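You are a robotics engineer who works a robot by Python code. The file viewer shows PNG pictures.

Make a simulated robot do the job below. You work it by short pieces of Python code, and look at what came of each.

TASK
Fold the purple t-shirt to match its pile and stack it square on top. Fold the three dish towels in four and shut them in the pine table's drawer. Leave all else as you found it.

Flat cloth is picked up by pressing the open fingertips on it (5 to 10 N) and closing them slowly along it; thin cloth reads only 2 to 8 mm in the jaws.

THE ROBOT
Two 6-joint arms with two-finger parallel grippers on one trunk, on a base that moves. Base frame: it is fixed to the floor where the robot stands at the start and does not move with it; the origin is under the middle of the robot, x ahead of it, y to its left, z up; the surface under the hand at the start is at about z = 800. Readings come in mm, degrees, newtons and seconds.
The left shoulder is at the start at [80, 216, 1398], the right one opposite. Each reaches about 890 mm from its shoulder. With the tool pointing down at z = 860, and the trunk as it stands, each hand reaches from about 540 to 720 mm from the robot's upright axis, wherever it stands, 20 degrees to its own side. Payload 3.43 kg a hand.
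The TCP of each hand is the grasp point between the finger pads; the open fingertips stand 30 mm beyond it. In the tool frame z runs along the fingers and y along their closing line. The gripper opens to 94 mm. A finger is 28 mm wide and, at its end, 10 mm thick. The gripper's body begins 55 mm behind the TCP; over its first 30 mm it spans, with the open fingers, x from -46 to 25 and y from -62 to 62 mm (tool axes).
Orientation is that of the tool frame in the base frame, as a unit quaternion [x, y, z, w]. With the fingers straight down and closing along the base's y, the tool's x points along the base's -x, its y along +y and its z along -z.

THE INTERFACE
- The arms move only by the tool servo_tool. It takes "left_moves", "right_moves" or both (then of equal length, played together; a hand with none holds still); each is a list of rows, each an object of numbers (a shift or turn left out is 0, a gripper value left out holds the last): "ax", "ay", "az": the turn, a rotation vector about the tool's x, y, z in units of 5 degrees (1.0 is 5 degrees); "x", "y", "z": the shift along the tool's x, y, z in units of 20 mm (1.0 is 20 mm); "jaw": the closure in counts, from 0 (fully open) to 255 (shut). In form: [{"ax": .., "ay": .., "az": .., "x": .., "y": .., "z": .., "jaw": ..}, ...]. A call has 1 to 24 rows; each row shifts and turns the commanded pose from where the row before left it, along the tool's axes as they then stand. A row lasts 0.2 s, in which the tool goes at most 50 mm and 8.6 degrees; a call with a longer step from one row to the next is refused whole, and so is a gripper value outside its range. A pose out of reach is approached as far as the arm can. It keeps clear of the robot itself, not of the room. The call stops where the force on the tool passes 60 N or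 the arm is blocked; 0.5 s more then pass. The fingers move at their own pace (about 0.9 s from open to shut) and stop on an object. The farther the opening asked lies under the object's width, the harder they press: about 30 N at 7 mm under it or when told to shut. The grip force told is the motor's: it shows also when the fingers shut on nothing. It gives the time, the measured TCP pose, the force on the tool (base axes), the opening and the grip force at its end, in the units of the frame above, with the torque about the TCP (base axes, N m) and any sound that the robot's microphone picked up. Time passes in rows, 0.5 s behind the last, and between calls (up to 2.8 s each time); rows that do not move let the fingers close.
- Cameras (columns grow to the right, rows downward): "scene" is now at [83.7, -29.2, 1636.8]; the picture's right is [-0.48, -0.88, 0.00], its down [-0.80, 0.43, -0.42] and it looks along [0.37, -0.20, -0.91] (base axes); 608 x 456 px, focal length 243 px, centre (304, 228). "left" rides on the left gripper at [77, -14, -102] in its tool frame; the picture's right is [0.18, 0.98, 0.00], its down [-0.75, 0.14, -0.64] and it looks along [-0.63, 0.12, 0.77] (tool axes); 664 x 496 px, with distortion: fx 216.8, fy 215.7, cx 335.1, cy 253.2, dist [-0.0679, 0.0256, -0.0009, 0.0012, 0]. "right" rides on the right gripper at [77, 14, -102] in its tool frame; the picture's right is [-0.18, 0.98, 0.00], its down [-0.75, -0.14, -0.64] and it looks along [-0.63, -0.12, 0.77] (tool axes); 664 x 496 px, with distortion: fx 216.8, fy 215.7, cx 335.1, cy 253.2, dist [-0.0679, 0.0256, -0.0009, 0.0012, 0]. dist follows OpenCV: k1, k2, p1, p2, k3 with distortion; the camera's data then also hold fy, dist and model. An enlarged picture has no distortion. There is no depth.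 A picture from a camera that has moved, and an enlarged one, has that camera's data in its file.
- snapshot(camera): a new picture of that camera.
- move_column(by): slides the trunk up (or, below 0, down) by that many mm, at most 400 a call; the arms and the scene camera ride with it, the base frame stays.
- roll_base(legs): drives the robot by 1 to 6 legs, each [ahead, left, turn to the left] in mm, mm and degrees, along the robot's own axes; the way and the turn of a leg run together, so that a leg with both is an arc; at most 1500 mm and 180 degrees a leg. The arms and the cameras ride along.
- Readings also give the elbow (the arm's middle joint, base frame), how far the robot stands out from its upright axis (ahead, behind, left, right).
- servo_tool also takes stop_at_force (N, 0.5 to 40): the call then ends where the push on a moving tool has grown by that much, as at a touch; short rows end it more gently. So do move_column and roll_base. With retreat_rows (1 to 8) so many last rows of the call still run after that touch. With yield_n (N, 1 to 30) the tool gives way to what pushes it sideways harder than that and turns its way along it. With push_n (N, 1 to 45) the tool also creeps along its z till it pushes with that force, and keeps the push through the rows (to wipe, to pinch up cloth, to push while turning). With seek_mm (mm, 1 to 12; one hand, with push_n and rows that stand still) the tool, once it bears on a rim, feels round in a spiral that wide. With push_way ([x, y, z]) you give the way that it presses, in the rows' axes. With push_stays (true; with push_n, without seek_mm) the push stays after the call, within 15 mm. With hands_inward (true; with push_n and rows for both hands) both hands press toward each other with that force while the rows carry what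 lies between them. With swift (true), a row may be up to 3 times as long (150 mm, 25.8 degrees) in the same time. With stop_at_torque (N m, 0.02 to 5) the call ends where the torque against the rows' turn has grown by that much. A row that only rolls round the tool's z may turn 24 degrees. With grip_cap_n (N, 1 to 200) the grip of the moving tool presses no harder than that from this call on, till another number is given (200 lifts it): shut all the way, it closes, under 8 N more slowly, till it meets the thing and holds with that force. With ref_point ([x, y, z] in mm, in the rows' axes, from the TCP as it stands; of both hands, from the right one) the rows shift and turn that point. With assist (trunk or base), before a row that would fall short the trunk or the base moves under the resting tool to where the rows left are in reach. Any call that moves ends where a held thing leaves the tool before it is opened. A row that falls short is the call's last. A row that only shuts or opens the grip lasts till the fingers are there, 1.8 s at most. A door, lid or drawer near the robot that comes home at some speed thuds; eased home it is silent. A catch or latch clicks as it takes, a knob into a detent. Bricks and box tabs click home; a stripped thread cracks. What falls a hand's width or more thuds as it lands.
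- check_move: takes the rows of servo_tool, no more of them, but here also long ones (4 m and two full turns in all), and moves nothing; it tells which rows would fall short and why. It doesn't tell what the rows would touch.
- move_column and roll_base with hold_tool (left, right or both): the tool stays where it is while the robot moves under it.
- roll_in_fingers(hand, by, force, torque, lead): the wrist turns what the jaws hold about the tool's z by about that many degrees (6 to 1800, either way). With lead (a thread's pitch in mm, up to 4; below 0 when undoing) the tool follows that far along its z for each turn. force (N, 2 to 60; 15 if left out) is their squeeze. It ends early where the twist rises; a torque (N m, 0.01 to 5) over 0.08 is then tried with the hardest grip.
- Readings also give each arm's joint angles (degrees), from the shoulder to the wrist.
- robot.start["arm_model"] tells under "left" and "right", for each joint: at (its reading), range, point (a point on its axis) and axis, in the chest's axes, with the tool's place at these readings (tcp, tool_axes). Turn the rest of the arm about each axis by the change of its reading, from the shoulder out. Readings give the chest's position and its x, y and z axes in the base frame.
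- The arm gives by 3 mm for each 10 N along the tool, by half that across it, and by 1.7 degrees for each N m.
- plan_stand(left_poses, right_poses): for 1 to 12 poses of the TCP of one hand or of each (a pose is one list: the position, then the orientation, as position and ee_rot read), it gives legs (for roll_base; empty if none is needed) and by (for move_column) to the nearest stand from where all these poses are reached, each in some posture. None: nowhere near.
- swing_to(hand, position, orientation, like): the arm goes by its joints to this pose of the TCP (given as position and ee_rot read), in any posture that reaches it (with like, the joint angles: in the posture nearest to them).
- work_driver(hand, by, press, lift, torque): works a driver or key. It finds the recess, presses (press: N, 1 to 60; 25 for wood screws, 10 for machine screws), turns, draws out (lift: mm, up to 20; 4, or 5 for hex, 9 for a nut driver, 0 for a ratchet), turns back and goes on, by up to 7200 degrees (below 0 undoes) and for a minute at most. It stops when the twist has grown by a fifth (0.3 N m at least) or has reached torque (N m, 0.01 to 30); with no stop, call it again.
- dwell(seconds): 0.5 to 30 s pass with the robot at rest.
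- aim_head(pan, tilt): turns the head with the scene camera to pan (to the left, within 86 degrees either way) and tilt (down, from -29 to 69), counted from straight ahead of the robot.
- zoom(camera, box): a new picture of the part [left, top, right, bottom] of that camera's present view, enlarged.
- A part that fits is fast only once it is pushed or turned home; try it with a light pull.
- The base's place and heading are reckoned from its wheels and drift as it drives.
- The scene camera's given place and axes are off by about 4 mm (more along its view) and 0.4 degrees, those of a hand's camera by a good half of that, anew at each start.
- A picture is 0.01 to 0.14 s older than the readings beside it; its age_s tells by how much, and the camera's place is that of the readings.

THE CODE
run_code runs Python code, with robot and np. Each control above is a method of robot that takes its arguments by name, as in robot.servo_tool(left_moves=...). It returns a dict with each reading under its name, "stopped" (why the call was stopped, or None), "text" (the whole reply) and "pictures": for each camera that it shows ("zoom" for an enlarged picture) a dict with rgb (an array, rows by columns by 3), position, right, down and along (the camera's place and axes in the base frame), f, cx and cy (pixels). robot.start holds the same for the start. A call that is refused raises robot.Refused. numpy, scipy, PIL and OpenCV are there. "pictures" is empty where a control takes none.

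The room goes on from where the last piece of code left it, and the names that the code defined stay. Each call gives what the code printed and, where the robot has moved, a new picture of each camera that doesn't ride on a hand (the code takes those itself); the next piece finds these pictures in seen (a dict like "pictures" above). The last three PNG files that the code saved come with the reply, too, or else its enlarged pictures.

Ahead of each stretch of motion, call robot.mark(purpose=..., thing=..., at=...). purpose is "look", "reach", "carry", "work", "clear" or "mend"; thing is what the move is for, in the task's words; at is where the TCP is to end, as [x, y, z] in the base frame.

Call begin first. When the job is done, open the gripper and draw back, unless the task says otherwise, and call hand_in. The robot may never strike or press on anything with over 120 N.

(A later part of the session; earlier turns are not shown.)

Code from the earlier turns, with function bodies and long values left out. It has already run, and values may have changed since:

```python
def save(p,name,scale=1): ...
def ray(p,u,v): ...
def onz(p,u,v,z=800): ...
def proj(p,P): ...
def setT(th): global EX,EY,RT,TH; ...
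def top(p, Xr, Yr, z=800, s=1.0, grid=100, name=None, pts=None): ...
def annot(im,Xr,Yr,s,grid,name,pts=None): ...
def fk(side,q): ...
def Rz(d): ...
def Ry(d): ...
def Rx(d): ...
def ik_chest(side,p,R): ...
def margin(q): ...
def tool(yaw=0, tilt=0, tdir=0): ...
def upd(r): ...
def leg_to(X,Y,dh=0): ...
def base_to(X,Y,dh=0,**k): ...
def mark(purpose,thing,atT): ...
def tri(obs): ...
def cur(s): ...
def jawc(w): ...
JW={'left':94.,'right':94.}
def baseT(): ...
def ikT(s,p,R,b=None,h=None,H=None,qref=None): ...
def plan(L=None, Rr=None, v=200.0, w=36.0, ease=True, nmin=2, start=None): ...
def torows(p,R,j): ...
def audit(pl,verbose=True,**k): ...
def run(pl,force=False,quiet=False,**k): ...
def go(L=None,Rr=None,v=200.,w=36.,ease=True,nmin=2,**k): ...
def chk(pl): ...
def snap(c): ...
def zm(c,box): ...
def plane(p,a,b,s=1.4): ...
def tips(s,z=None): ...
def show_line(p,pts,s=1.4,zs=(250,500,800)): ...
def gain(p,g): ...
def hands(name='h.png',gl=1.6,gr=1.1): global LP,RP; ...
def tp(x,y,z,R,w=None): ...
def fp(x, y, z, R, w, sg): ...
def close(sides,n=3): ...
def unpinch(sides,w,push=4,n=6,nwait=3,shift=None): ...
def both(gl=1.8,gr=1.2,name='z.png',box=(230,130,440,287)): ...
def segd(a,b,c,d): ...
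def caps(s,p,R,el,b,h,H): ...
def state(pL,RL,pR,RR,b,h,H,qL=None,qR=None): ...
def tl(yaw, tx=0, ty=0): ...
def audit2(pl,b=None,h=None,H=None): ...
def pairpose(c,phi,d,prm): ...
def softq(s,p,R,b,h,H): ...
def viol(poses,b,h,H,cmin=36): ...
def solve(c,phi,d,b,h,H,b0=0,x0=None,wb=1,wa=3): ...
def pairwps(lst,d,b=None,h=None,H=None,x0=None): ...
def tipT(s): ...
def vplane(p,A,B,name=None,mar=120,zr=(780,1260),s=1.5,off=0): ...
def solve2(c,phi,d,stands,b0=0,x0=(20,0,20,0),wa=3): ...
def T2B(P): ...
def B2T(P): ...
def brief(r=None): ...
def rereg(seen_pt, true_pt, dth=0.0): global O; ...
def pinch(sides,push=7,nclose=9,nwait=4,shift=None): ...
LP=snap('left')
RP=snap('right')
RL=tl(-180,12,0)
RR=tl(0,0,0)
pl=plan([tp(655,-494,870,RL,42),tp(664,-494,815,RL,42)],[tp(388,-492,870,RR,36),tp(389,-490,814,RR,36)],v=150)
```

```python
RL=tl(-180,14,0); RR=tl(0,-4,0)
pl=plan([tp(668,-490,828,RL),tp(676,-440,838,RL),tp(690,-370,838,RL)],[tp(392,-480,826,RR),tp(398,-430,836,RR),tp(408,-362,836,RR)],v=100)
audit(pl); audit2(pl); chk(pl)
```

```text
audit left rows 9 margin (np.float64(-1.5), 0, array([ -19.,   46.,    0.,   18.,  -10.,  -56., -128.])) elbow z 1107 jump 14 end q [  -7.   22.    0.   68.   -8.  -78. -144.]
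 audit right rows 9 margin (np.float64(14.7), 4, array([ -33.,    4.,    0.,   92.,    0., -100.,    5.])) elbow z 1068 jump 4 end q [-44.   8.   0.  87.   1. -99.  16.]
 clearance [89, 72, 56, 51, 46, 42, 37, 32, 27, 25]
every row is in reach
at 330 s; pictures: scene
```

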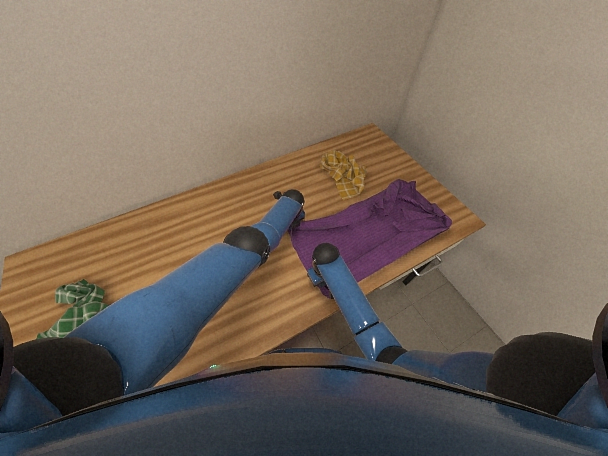

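```python
RL=tl(-180,14,0); RR=tl(0,0,0)
pl=plan([tp(668,-492,828,RL),tp(674,-460,836,RL),tp(684,-425,838,RL)],[tp(392,-482,826,RR),tp(396,-450,834,RR),tp(404,-417,836,RR)],v=100)
audit2(pl)
mark('carry','purple t-shirt',[684,45,866])
run(pl,force=True)
hands('h.png',1.9,1.2)
```

```text
clearance [89, 78, 69, 64, 58, 53, 51]
t 331.7 stopped None base [  63.9 -244.5] -28.1 H 1430.3
  left tip [ 683.1 -423.4  835.1] F [ 0.7 -1.5 -0.9] w 4.2 gf 28.6 q [ -12   27    0   58   -9  -76 -138]
  right tip [ 403.4 -417.   834.1] F [-0.2 -3.4 -0.5] w 2.4 gf 29.9 q [-37   2   0  94   0 -96   9]
  err left [-0.7  1.3 -2.8] 0.6
  err right [-0.6 -0.1 -1.9] 0.2
at 332 s; pictures: scene, h.png
```

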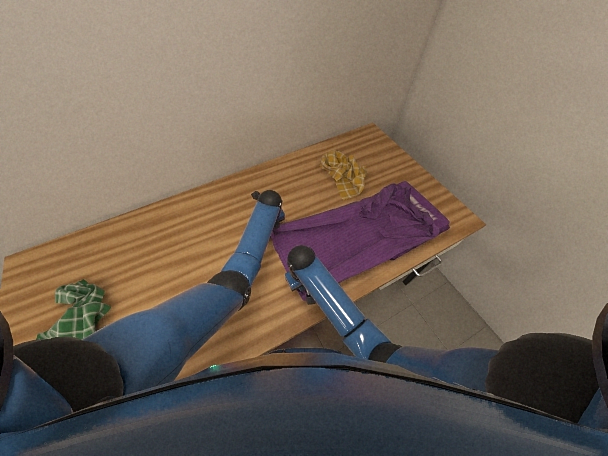

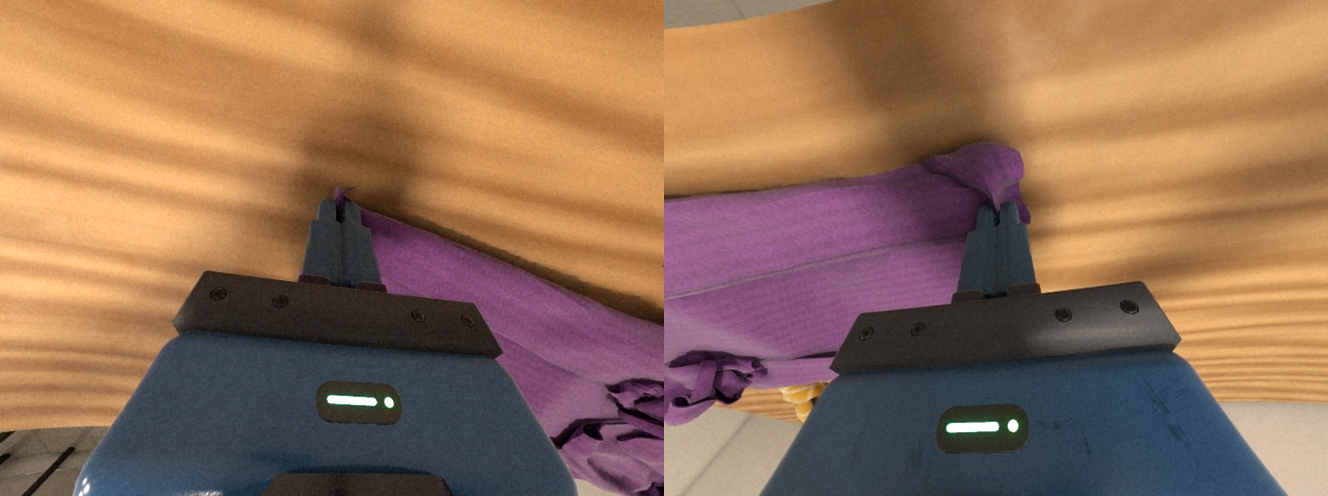

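```python
r=base_to(64,225,-28.1); brief(r)
hands('h.png',1.9,1.2)
S=snap('scene'); top(gain(S,1.3),(200,900),(-1300,300),z=805,s=0.8,grid=100,name='a.png')
```

```text
t 336.0 stopped None base [ 57.3 213.1] -27.9 H 1430.3
  left tip [675.7  34.1 835.2] F [ 1.5 -0.1 -0.1] w 4.2 gf 28.6 q [ -12   27    0   58  -10  -76 -138]
  right tip [396.4  39.9 834.3] F [-0.2 -0.9  1.3] w 2.4 gf 29.8 q [-37   2   0  94   0 -96   9]
at 337 s; pictures: scene, h.png, a.png
```

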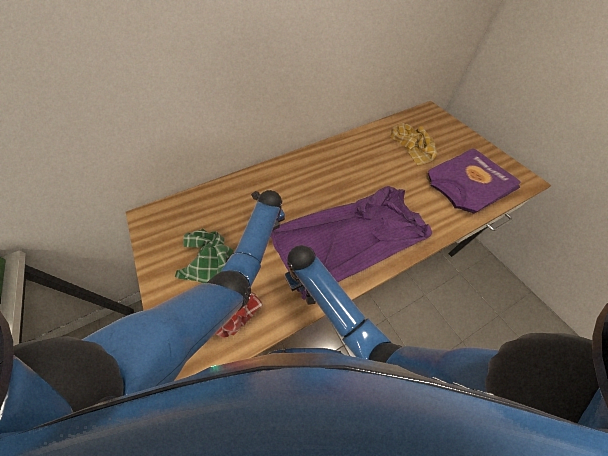

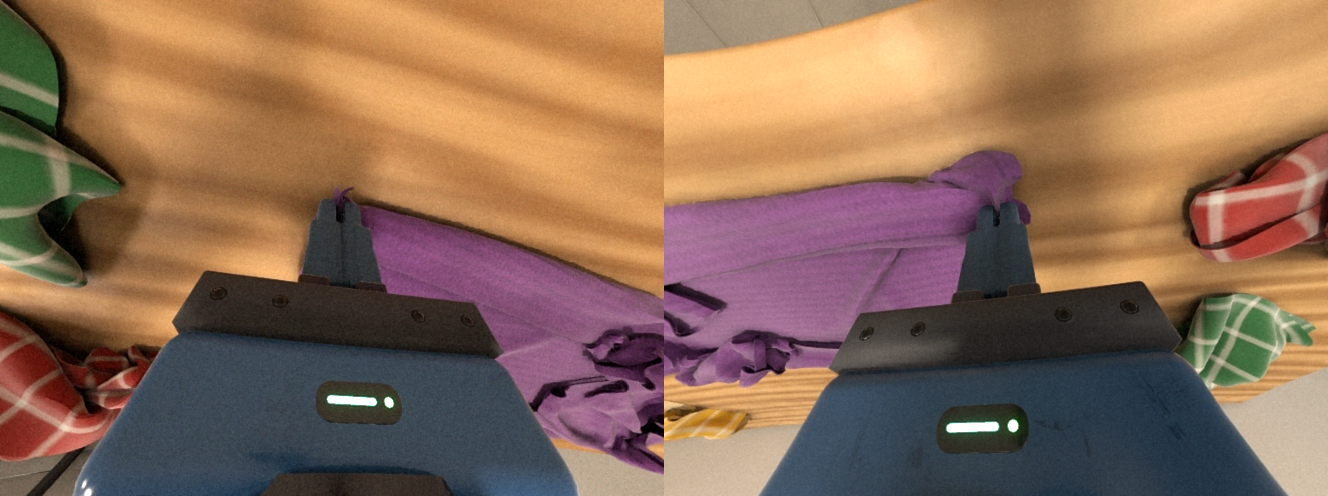

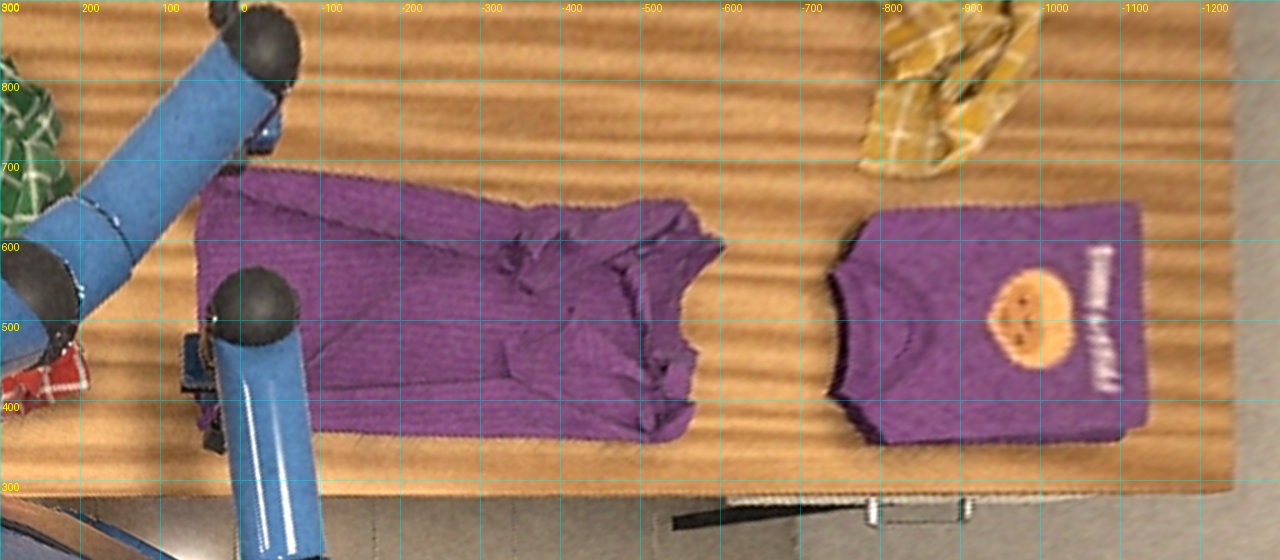

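```python
def zmT(c,P,half,p=None):
    p=p or snap(c); u=proj(p,T2B(np.array([P],float)))[0]; W,H=(608,456) if c=='scene' else (664,496)
    hw=half; hh=half*H/W; x=min(max(u[0],hw),W-hw); y=min(max(u[1],hh),H-hh)
    return zm(c,(int(x-hw),int(y-hh),int(x+hw),int(y+hh)))
Z=zmT('scene',(500,-430,805),55,S); top(gain(Z,1.6),(300,720),(-650,-230),z=808,s=2.2,grid=50,name='a.png')
Z2=zmT('scene',(500,-130,805),65,S); top(gain(Z2,1.6),(300,740),(-350,100),z=805,s=2.0,grid=50,name='b.png')
top(gain(RP,1.2),(280,700),(-400,100),z=805,s=1.8,grid=50,name='c.png')
```

```text
at 337 s; pictures: a.png, b.png, c.png
```

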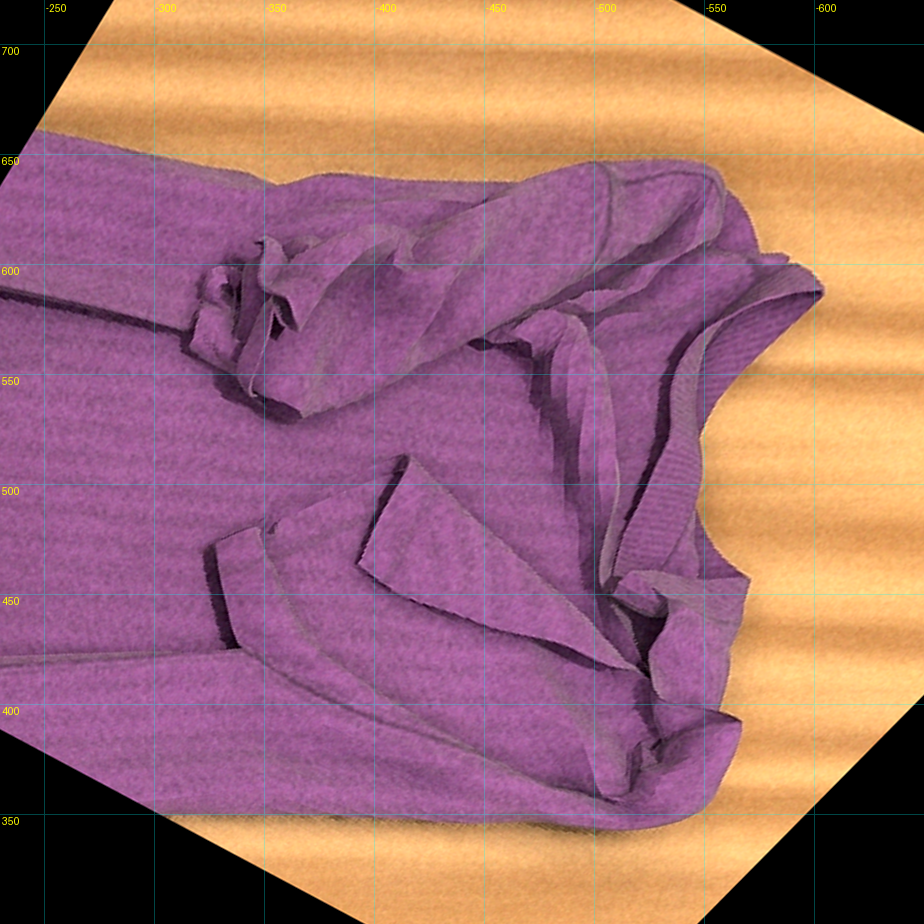

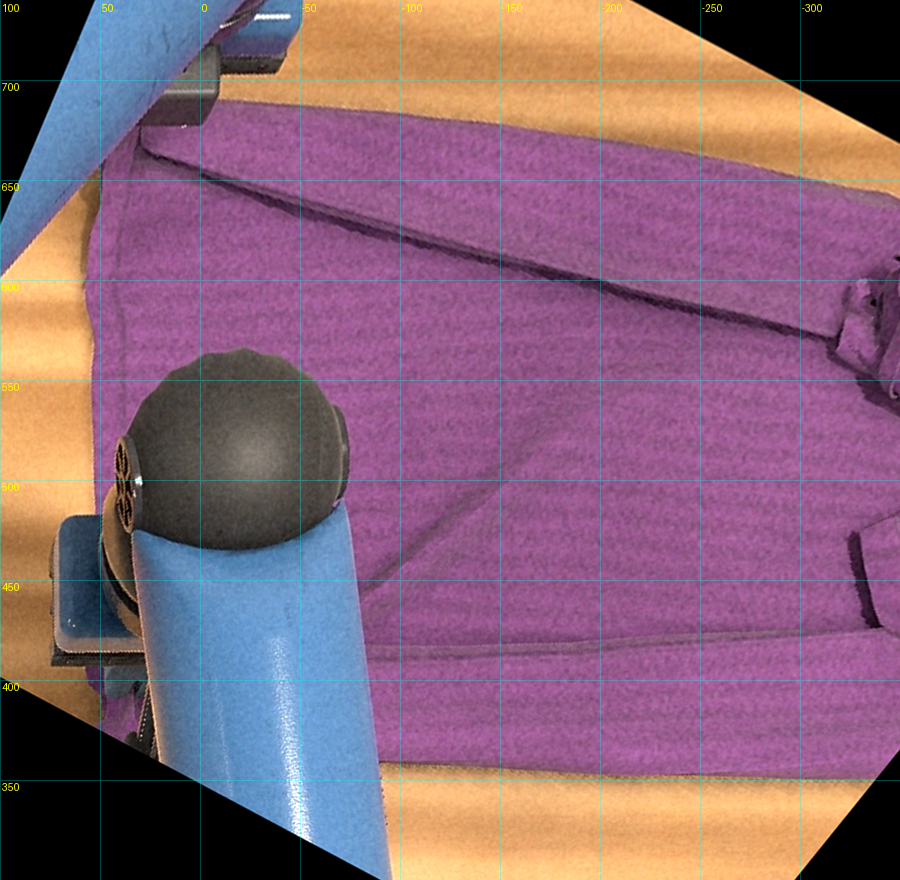

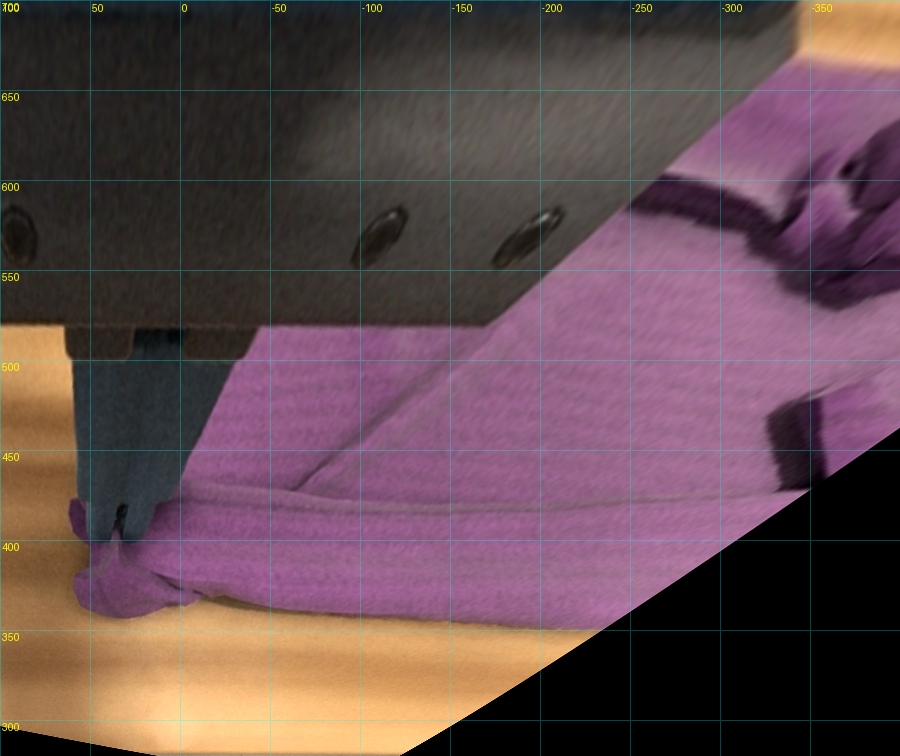

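```python
mark('work','purple t-shirt',[362,40,875])
pl=plan(None,[tp(362,40,845,RR)],v=25,ease=False)
audit(pl); audit2(pl)
r=run(pl,grip_cap_n=2.5)
both(); hands('h.png',1.9,1.2)
```

```text
audit right rows 8 margin (np.float64(16.0), 8, array([-37.,  -3.,   0., 102.,  -0., -99.,   9.])) elbow z 1067 jump 1 end q [-37.  -3.   0. 102.  -0. -99.   9.]
 clearance [53, 55, 58, 61, 64, 66, 69, 71, 73]
t 338.7 stopped None base [ 57.3 213.1] -27.9 H 1430.3
  left tip [675.8  33.4 835. ] F [ 2.4 -0.2  0.2] w 4.2 gf 29.4 q [ -12   27    0   58  -10  -76 -138]
  right tip [361.5  38.9 844.6] F [ 1.1 -0.6  0.6] w 3.8 gf 3.3 q [-37  -3   0 102   0 -99   9]
  err right [-0.5 -1.1 -0.4] 0.2
at 340 s; pictures: scene, z.png, h.png
```

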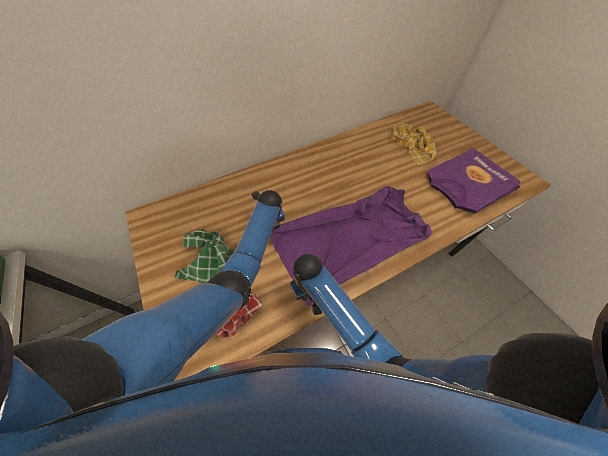

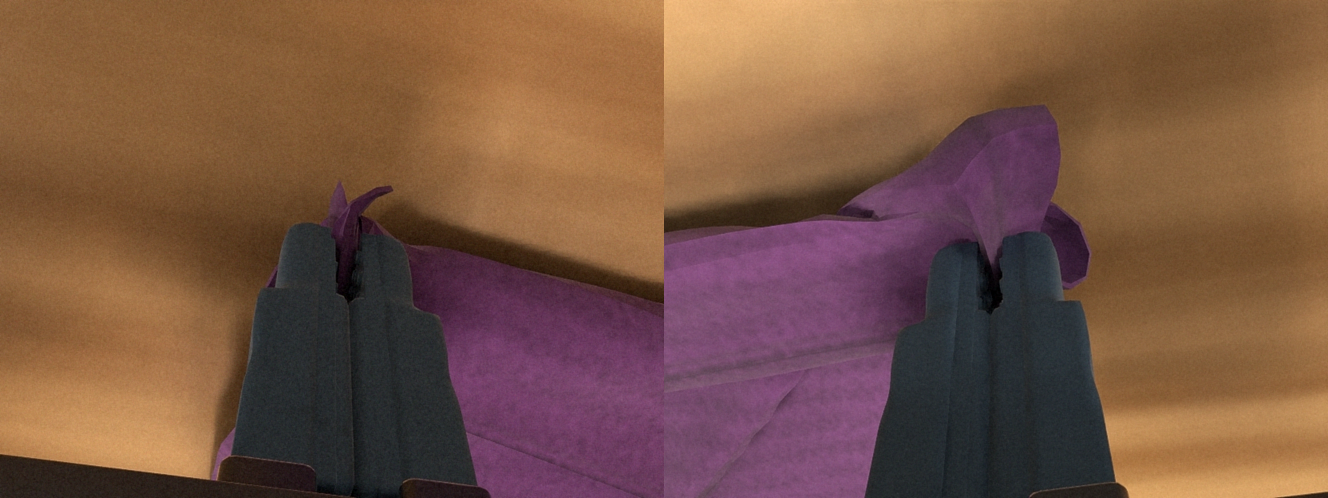

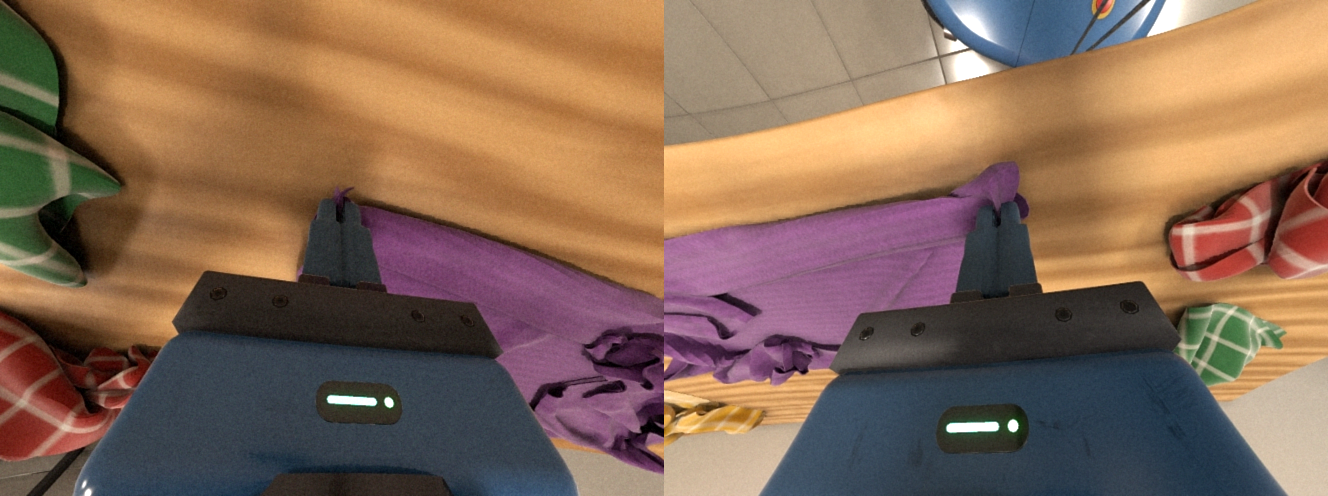

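```python
S=snap('scene')
Z2=zmT('scene',(420,20,820),40,S); save(gain(Z2,1.7),'a.png',1.5)
ZL=zmT('left',(380,30,825),60,LP); save(gain(ZL,2.2),'b.png',1.3)
ZR=zm('right',(200,130,440,310)); save(gain(ZR,1.5),'c.png',1.4)
```

```text
at 342 s; pictures: a.png, b.png, c.png
```

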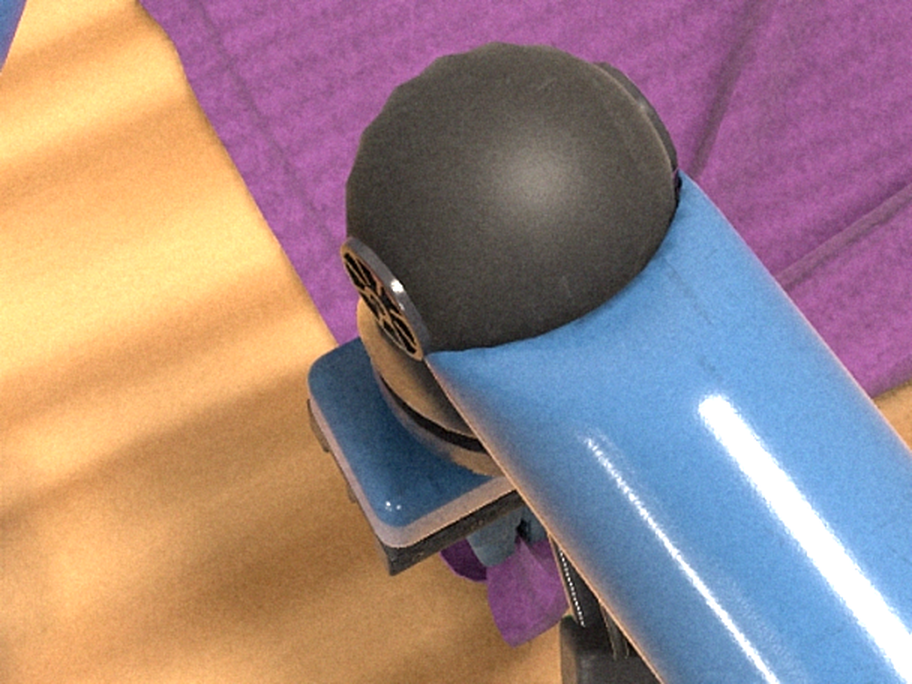

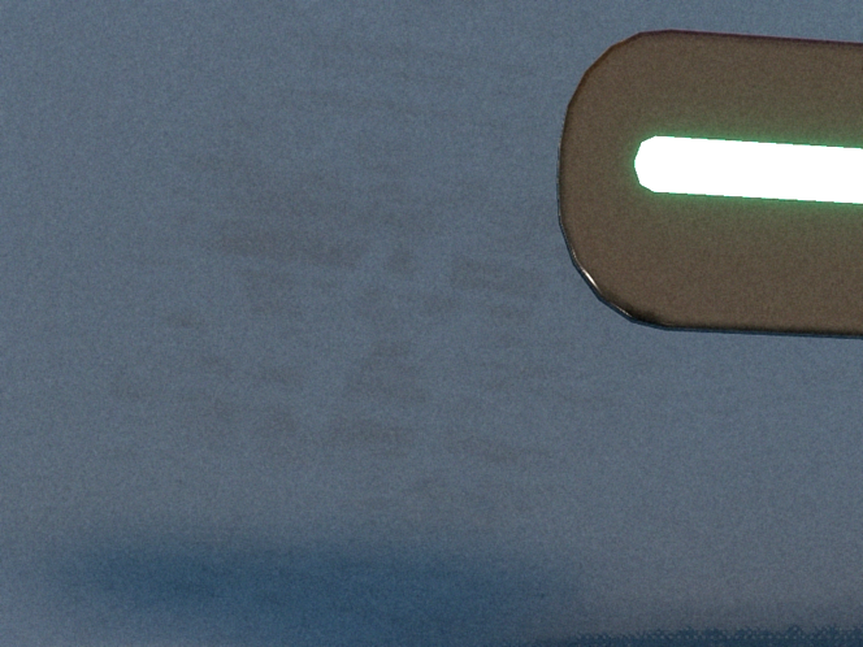

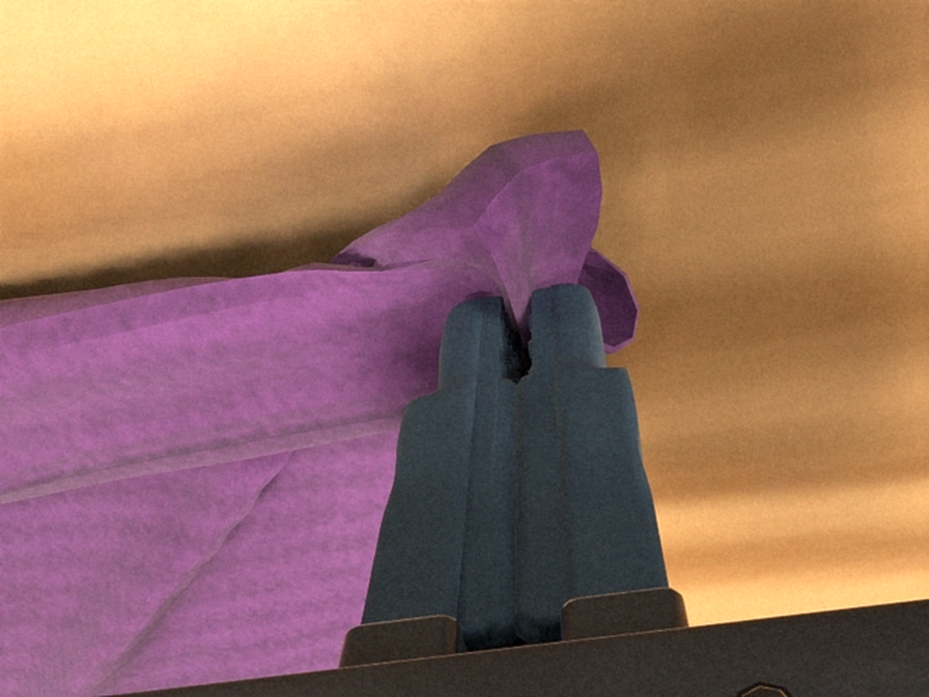

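```python
for lt,rt in ((14,0),(5,0),(0,5),(-5,10),(0,15)):
    print(lt,rt)
    pl=plan([tp(640,35,858,tl(-180,(14+lt)/2,0)),tp(590,36,818,tl(-180,lt,0))],[tp(362,39,842,tl(0,rt/2,0)),tp(362,39,838,tl(0,rt,0))],v=100)
    audit(pl); audit2(pl)
```

```text
14 0
 audit left rows 7 margin (np.float64(31.6), 4, array([ -16.,   19.,    0.,   74.,  -10.,  -83., -135.])) elbow z 1091 jump 6 end q [ -19.   16.    0.   73.  -10.  -79. -132.]
 audit right rows 7 margin (np.float64(16.2), 0, array([-37.,  -3.,   0., 102.,   0., -99.,   9.])) elbow z 1067 jump 0 end q [-37.  -3.   0. 100.  -0. -98.   9.]
 clearance [75, 72, 65, 59, 52, 45, 37, 34]
5 0
 audit left rows 7 margin (np.float64(28.3), 4, array([ -15.,   22.,    0.,   70.,   -5.,  -87., -138.])) elbow z 1103 jump 5 end q [ -16.   20.    0.   67.   -3.  -84. -136.]
 audit right rows 7 margin (np.float64(16.2), 0, array([-37.,  -3.,   0., 102.,   0., -99.,   9.])) elbow z 1067 jump 0 end q [-37.  -3.   0. 100.  -0. -98.   9.]
 clearance [75, 74, 71, 68, 63, 59, 55, 53]
0 5
 audit left rows 7 margin (np.float64(26.4), 5, array([ -14.,   23.,    0.,   67.,   -2.,  -89., -138.])) elbow z 1111 jump 5 end q [ -15.   23.    0.   63.    0.  -86. -138.]
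 audit right rows 7 margin (np.float64(16.2), 0, array([-37.,  -3.,   0., 102.,   0., -99.,   9.])) elbow z 1066 jump 1 end q [-38.  -6.   0. 104.  -1. -93.  10.]
 clearance [75, 76, 78, 80, 79, 78, 77, 77]
-5 10
 audit left rows 6 margin (np.float64(24.8), 4, array([ -13.,   26.,    0.,   64.,    0.,  -90., -139.])) elbow z 1120 jump 6 end q [ -13.   26.    0.   58.    3.  -88. -139.]
 audit right rows 6 margin (np.float64(16.2), 0, array([-37.,  -3.,   0., 102.,   0., -99.,   9.])) elbow z 1066 jump 3 end q [-38.  -9.   0. 106.  -2. -87.  10.]
 clearance [75, 80, 88, 93, 96, 99, 100]
0 15
 audit left rows 7 margin (np.float64(26.4), 5, array([ -14.,   23.,    0.,   67.,   -2.,  -89., -138.])) elbow z 1111 jump 5 end q [ -15.   23.    0.   63.    0.  -86. -138.]
 audit right rows 7 margin (np.float64(16.2), 0, array([-37.,  -3.,   0., 102.,   0., -99.,   9.])) elbow z 1066 jump 3 end q [-39. -12.   0. 108.  -3. -81.  11.]
 clearance [75, 79, 87, 94, 98, 101, 104, 105]
at 342 s; pictures: none, as the robot has not moved
```

```python
pl=plan([tp(640,36,855,tl(-180,3,0)),tp(592,38,826,tl(-180,-10,0))],[tp(400,40,852,tl(0,10,0)),tp(443,40,824,tl(0,22,0))],v=90)
audit(pl); audit2(pl); chk(pl)
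mark('work','purple t-shirt',[592,38,855])
run(pl,grip_cap_n=200)
S=snap('scene'); hands('h.png',1.9,1.2)
Z2=zmT('scene',(500,-130,805),75,S); top(gain(Z2,1.6),(300,740),(-350,100),z=805,s=2.0,grid=50,name='b.png')
```

```text
audit left rows 6 margin (np.float64(23.5), 5, array([ -11.,   29.,    0.,   56.,    5.,  -91., -141.])) elbow z 1126 jump 6 end q [ -11.   29.    0.   54.    6.  -91. -141.]
 audit right rows 6 margin (np.float64(16.2), 0, array([-37.,  -3.,   0., 102.,   0., -99.,   9.])) elbow z 1066 jump 7 end q [-37.  -4.   0.  96.  -4. -71.  10.]
 clearance [75, 76, 79, 82, 86, 92, 96]
every row is in reach
t 343.9 stopped None base [ 57.4 213. ] -27.9 H 1430.3
  left tip [591.6  39.3 825.6] F [ 2.5 -0.2 -0.8] w 4.2 gf 28.8 q [ -11   28    0   55    6  -91 -141]
  right tip [443.5  40.  823.6] F [-1.2 -1.5  2.9] w 2.4 gf 30.3 q [-38  -4   0  96  -4 -71  10]
  err left [-0.4  1.3 -0.4] 0.2
  err right [ 0.6  0.  -0.4] 0.2
at 344 s; pictures: scene, h.png, b.png
```

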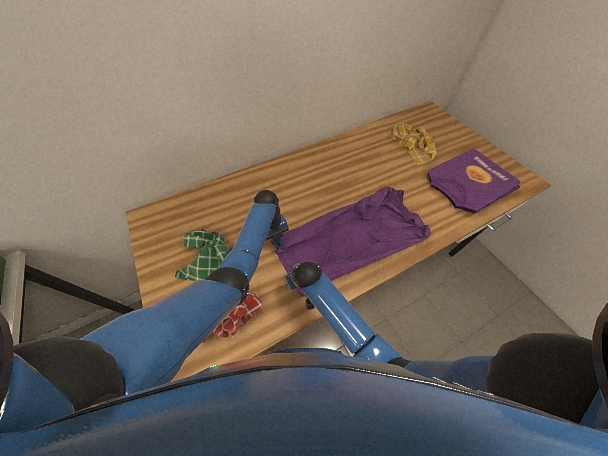

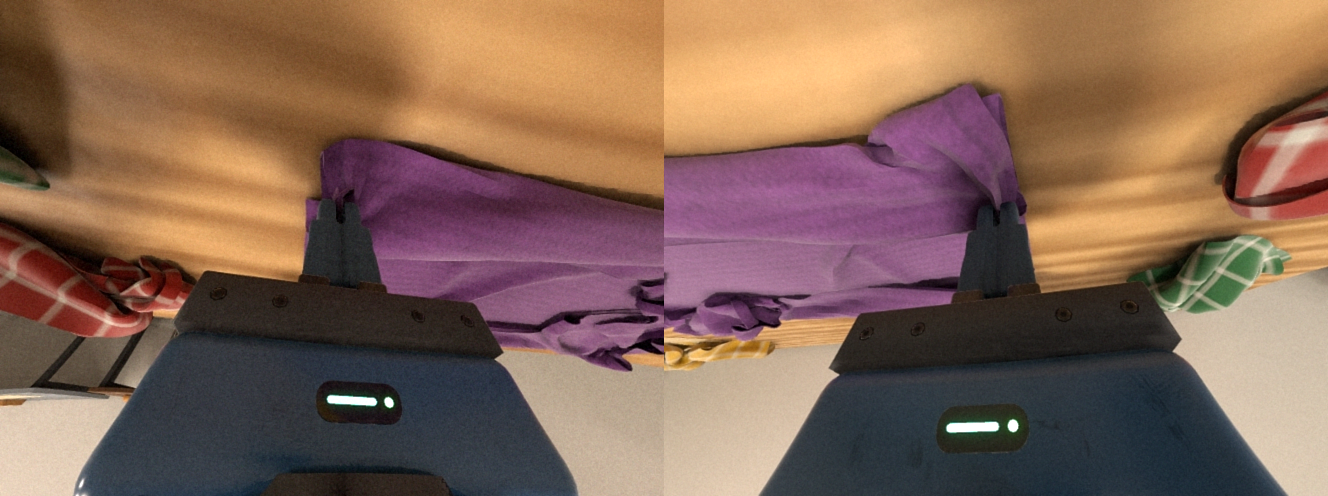

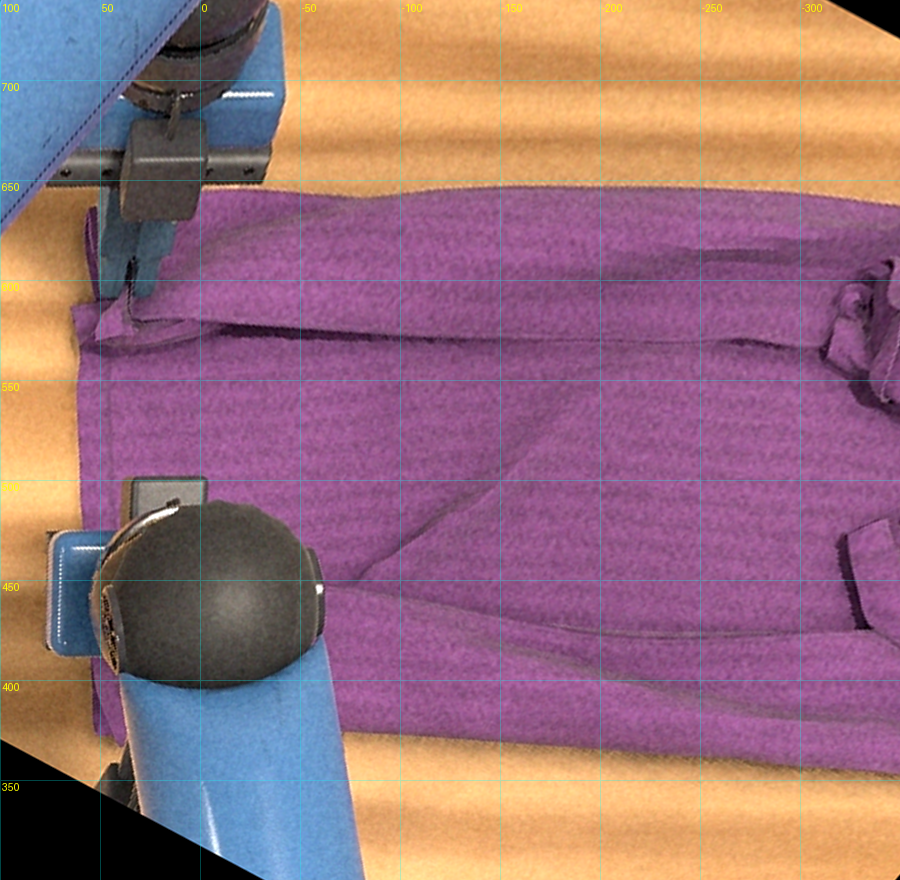

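```python
ZR=zm('right',(140,60,400,255)); top(gain(ZR,1.4),(310,500),(-120,90),z=812,s=4,grid=20,name='a.png')
ZL=zm('left',(270,100,530,295)); top(gain(ZL,2.2),(530,700),(-120,90),z=812,s=4,grid=20,name='b.png')
```

```text
at 344 s; pictures: a.png, b.png
```

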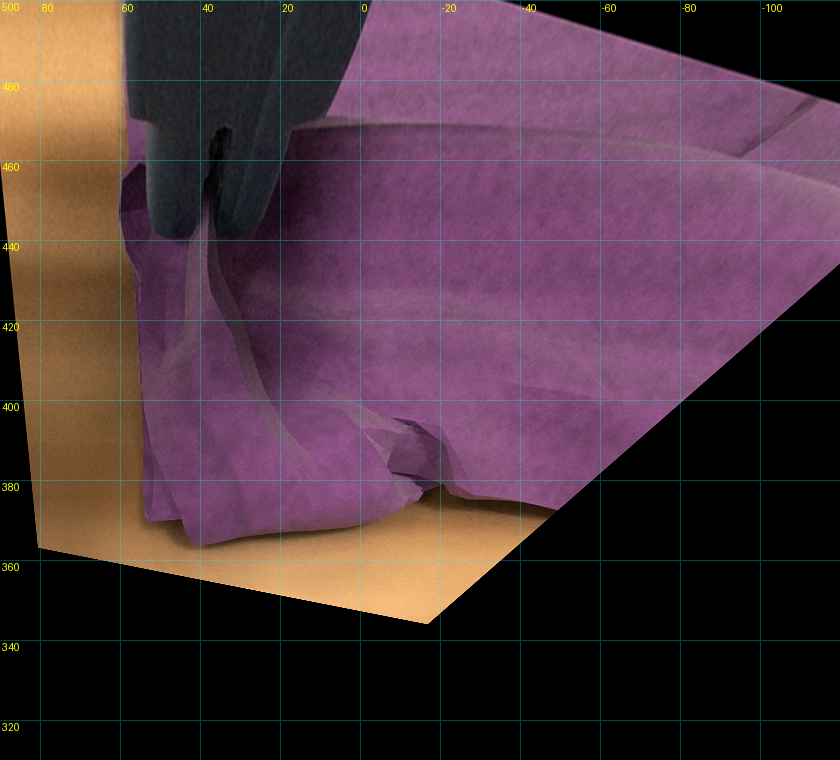

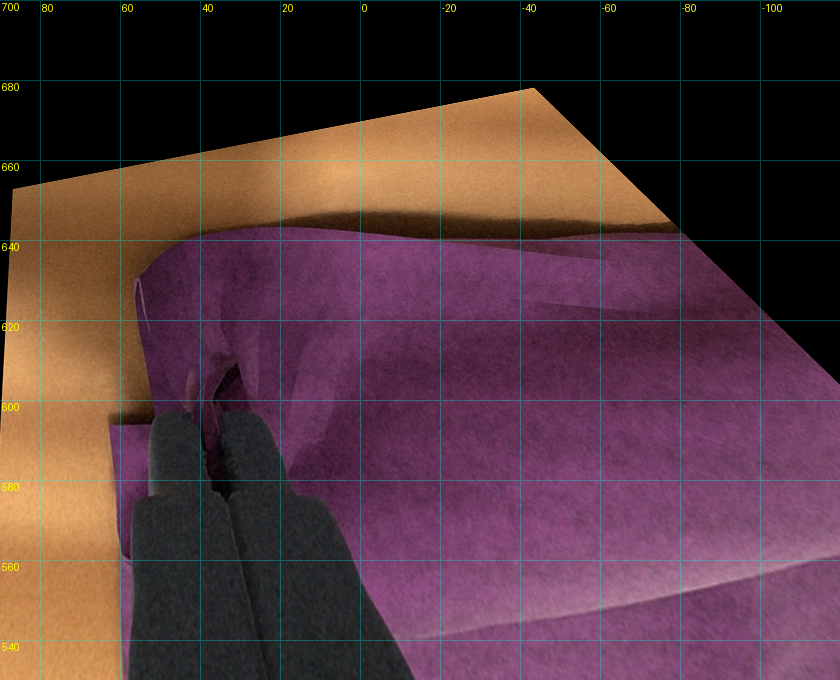

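```python
RL=tl(-180,-10,0); RR=tl(0,22,0)
go([tp(590,43,817,RL)],[tp(446,44,816,RR)],v=50,quiet=True)
mark('clear','purple t-shirt',[600,43,960])
pl=plan([tp(590,43,817,RL,18),tp(590,43,822,RL,32),tp(594,43,870,RL,36),tp(600,43,930,tl(-180,-5,0),36)],[tp(446,44,816,RR,18),tp(446,44,821,RR,32),tp(440,44,870,RR,36),tp(432,44,930,tl(0,15,0),36)],v=120)
# slow opening first, then the lift
mv={s+'_moves':[dict(jaw=jawc(w)) for w in (12,20,28,34)] for s in ('left','right')}
upd(robot.servo_tool(**mv)); JW['left']=JW['right']=34.
go([tp(594,43,865,RL,36),tp(600,43,930,tl(-180,-5,0),36)],[tp(440,44,865,RR,36),tp(432,44,930,tl(0,15,0),36)],v=130)
hands('h.png',1.9,1.2)
```

```text
t 352.7 stopped None base [ 57.3 213.1] -27.9 H 1430.3
  left tip [599.1  42.9 930.8] F [ 1.6 -0.2 -1.2] w 37.1 gf 0.0 q [ -12   25    0   80    3 -109 -139]
  right tip [431.8  43.5 930. ] F [-1.5 -0.   0.3] w 36.8 gf 0.1 q [-38   0   0 112  -2 -98   9]
  err left [-1.  -0.2  0.8] 0.4
  err right [-0.2 -0.8  0. ] 0.5
at 353 s; pictures: scene, h.png
```

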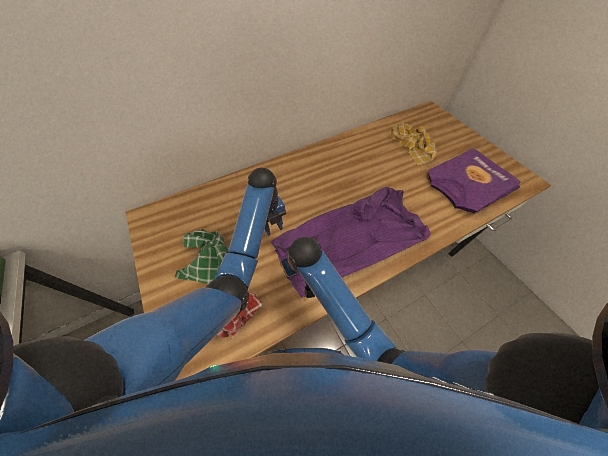

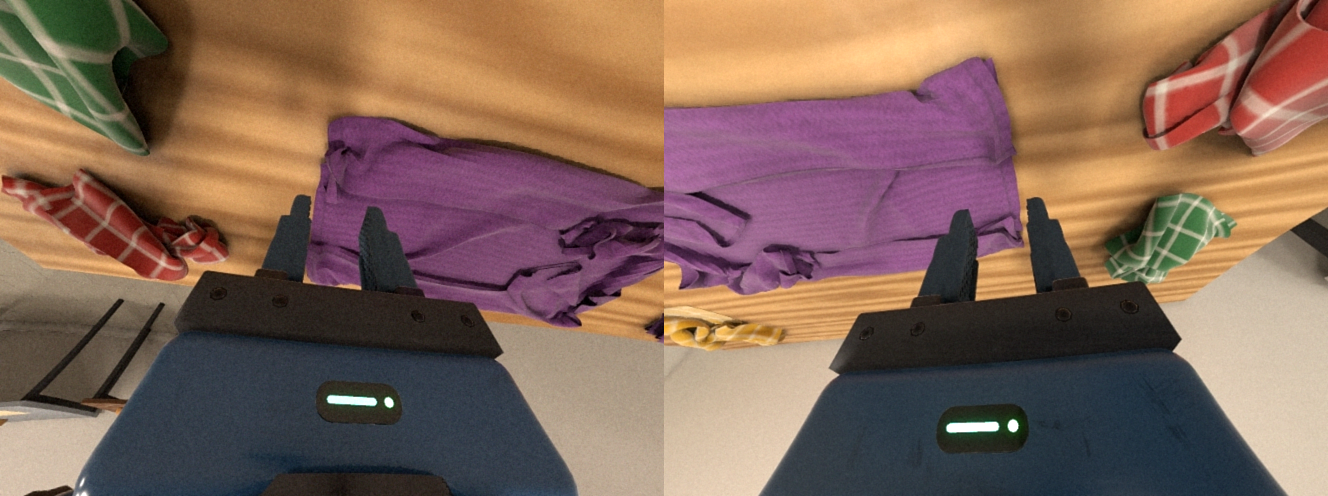

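```python
mark('reach','purple t-shirt',[600,-560,960])
r=base_to(62,-385,-28); brief(r)
S=snap('scene'); hands('h.png',1.9,1.2)
ZL=zm('left',(150,80,490,335)); top(gain(ZL,2.1),(400,700),(-680,-300),z=812,s=2.4,grid=50,name='a.png')
ZR=zm('right',(190,60,560,335)); top(gain(ZR,1.4),(310,610),(-680,-300),z=812,s=2.4,grid=50,name='b.png')
```

```text
t 356.3 stopped None base [  58.  -397.6] -28.5 H 1430.3
  left tip [ 595.  -572.8  930.4] F [ 0.6 -0.4 -0.4] w 37.1 gf 0.0 q [ -12   25    0   80    3 -109 -139]
  right tip [ 427.3 -570.   930.2] F [-1.1 -2.3  1.3] w 36.8 gf 0.1 q [-38   0   0 112  -2 -98   9]
at 356 s; pictures: scene, h.png, a.png, b.png
```

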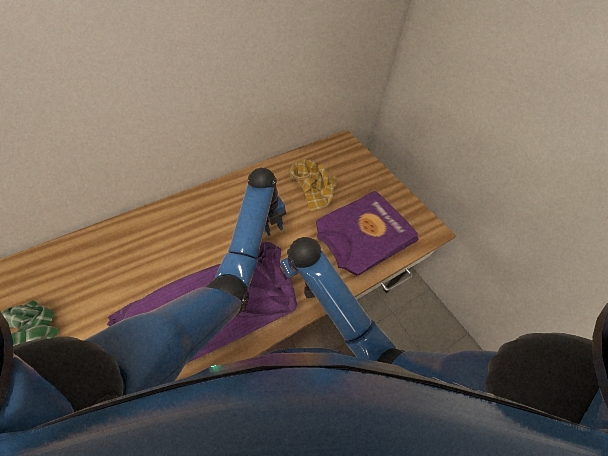

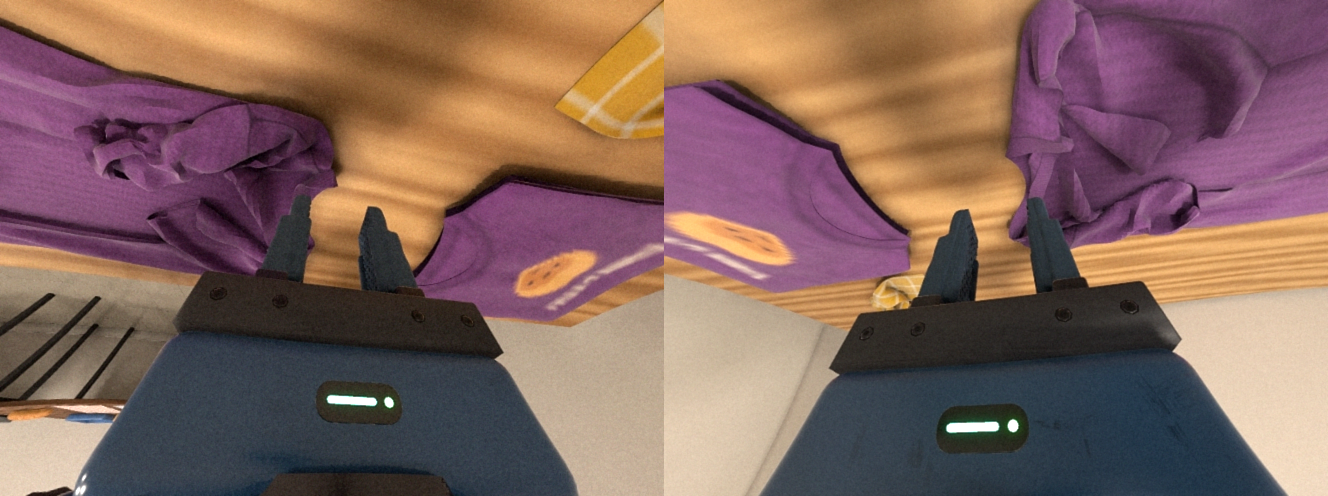

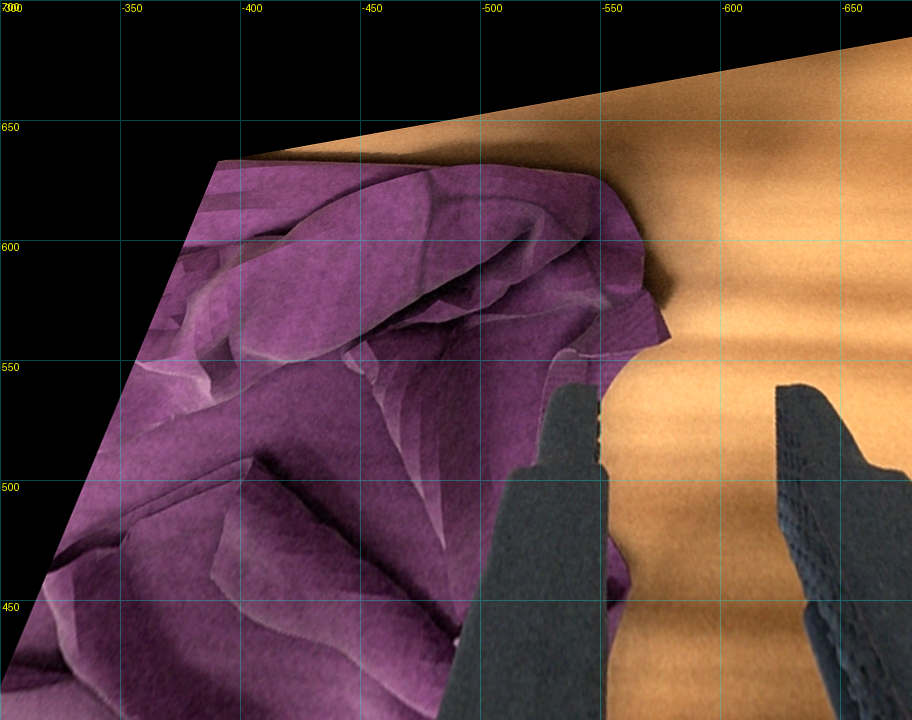

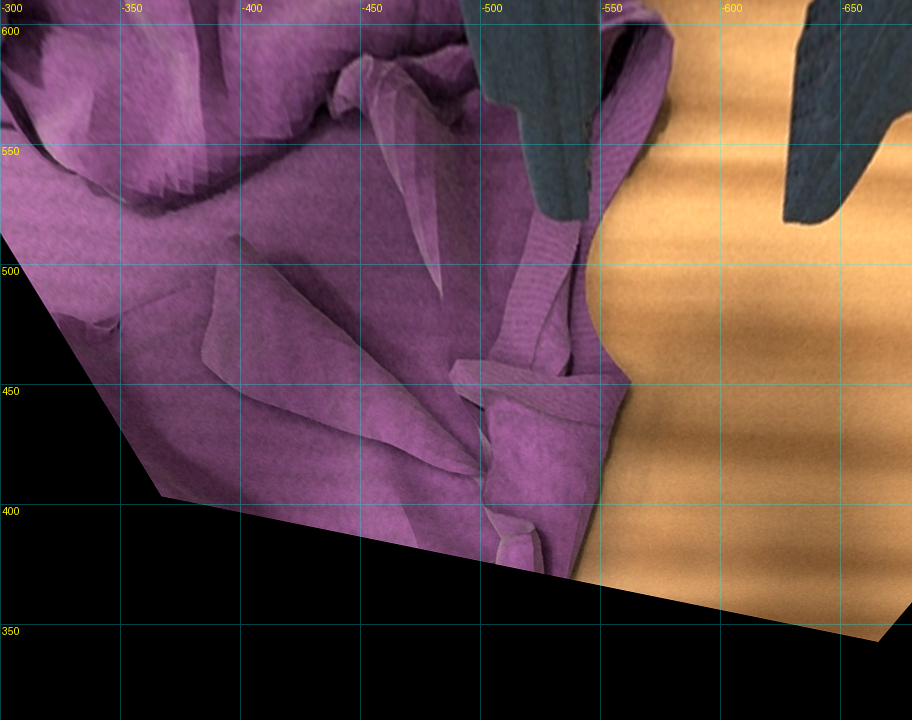

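```python
Z1=zmT('right',(430,-510,820),95,RP); save(gain(Z1,1.6),'a.png',1.3)
Z2=zmT('scene',(490,-520,820),42,S); save(gain(Z2,1.8),'b.png',1.5)
Z3=zmT('left',(540,-530,820),75,LP); save(gain(Z3,2.4),'c.png',1.3)
```

```text
at 356 s; pictures: a.png, b.png, c.png
```

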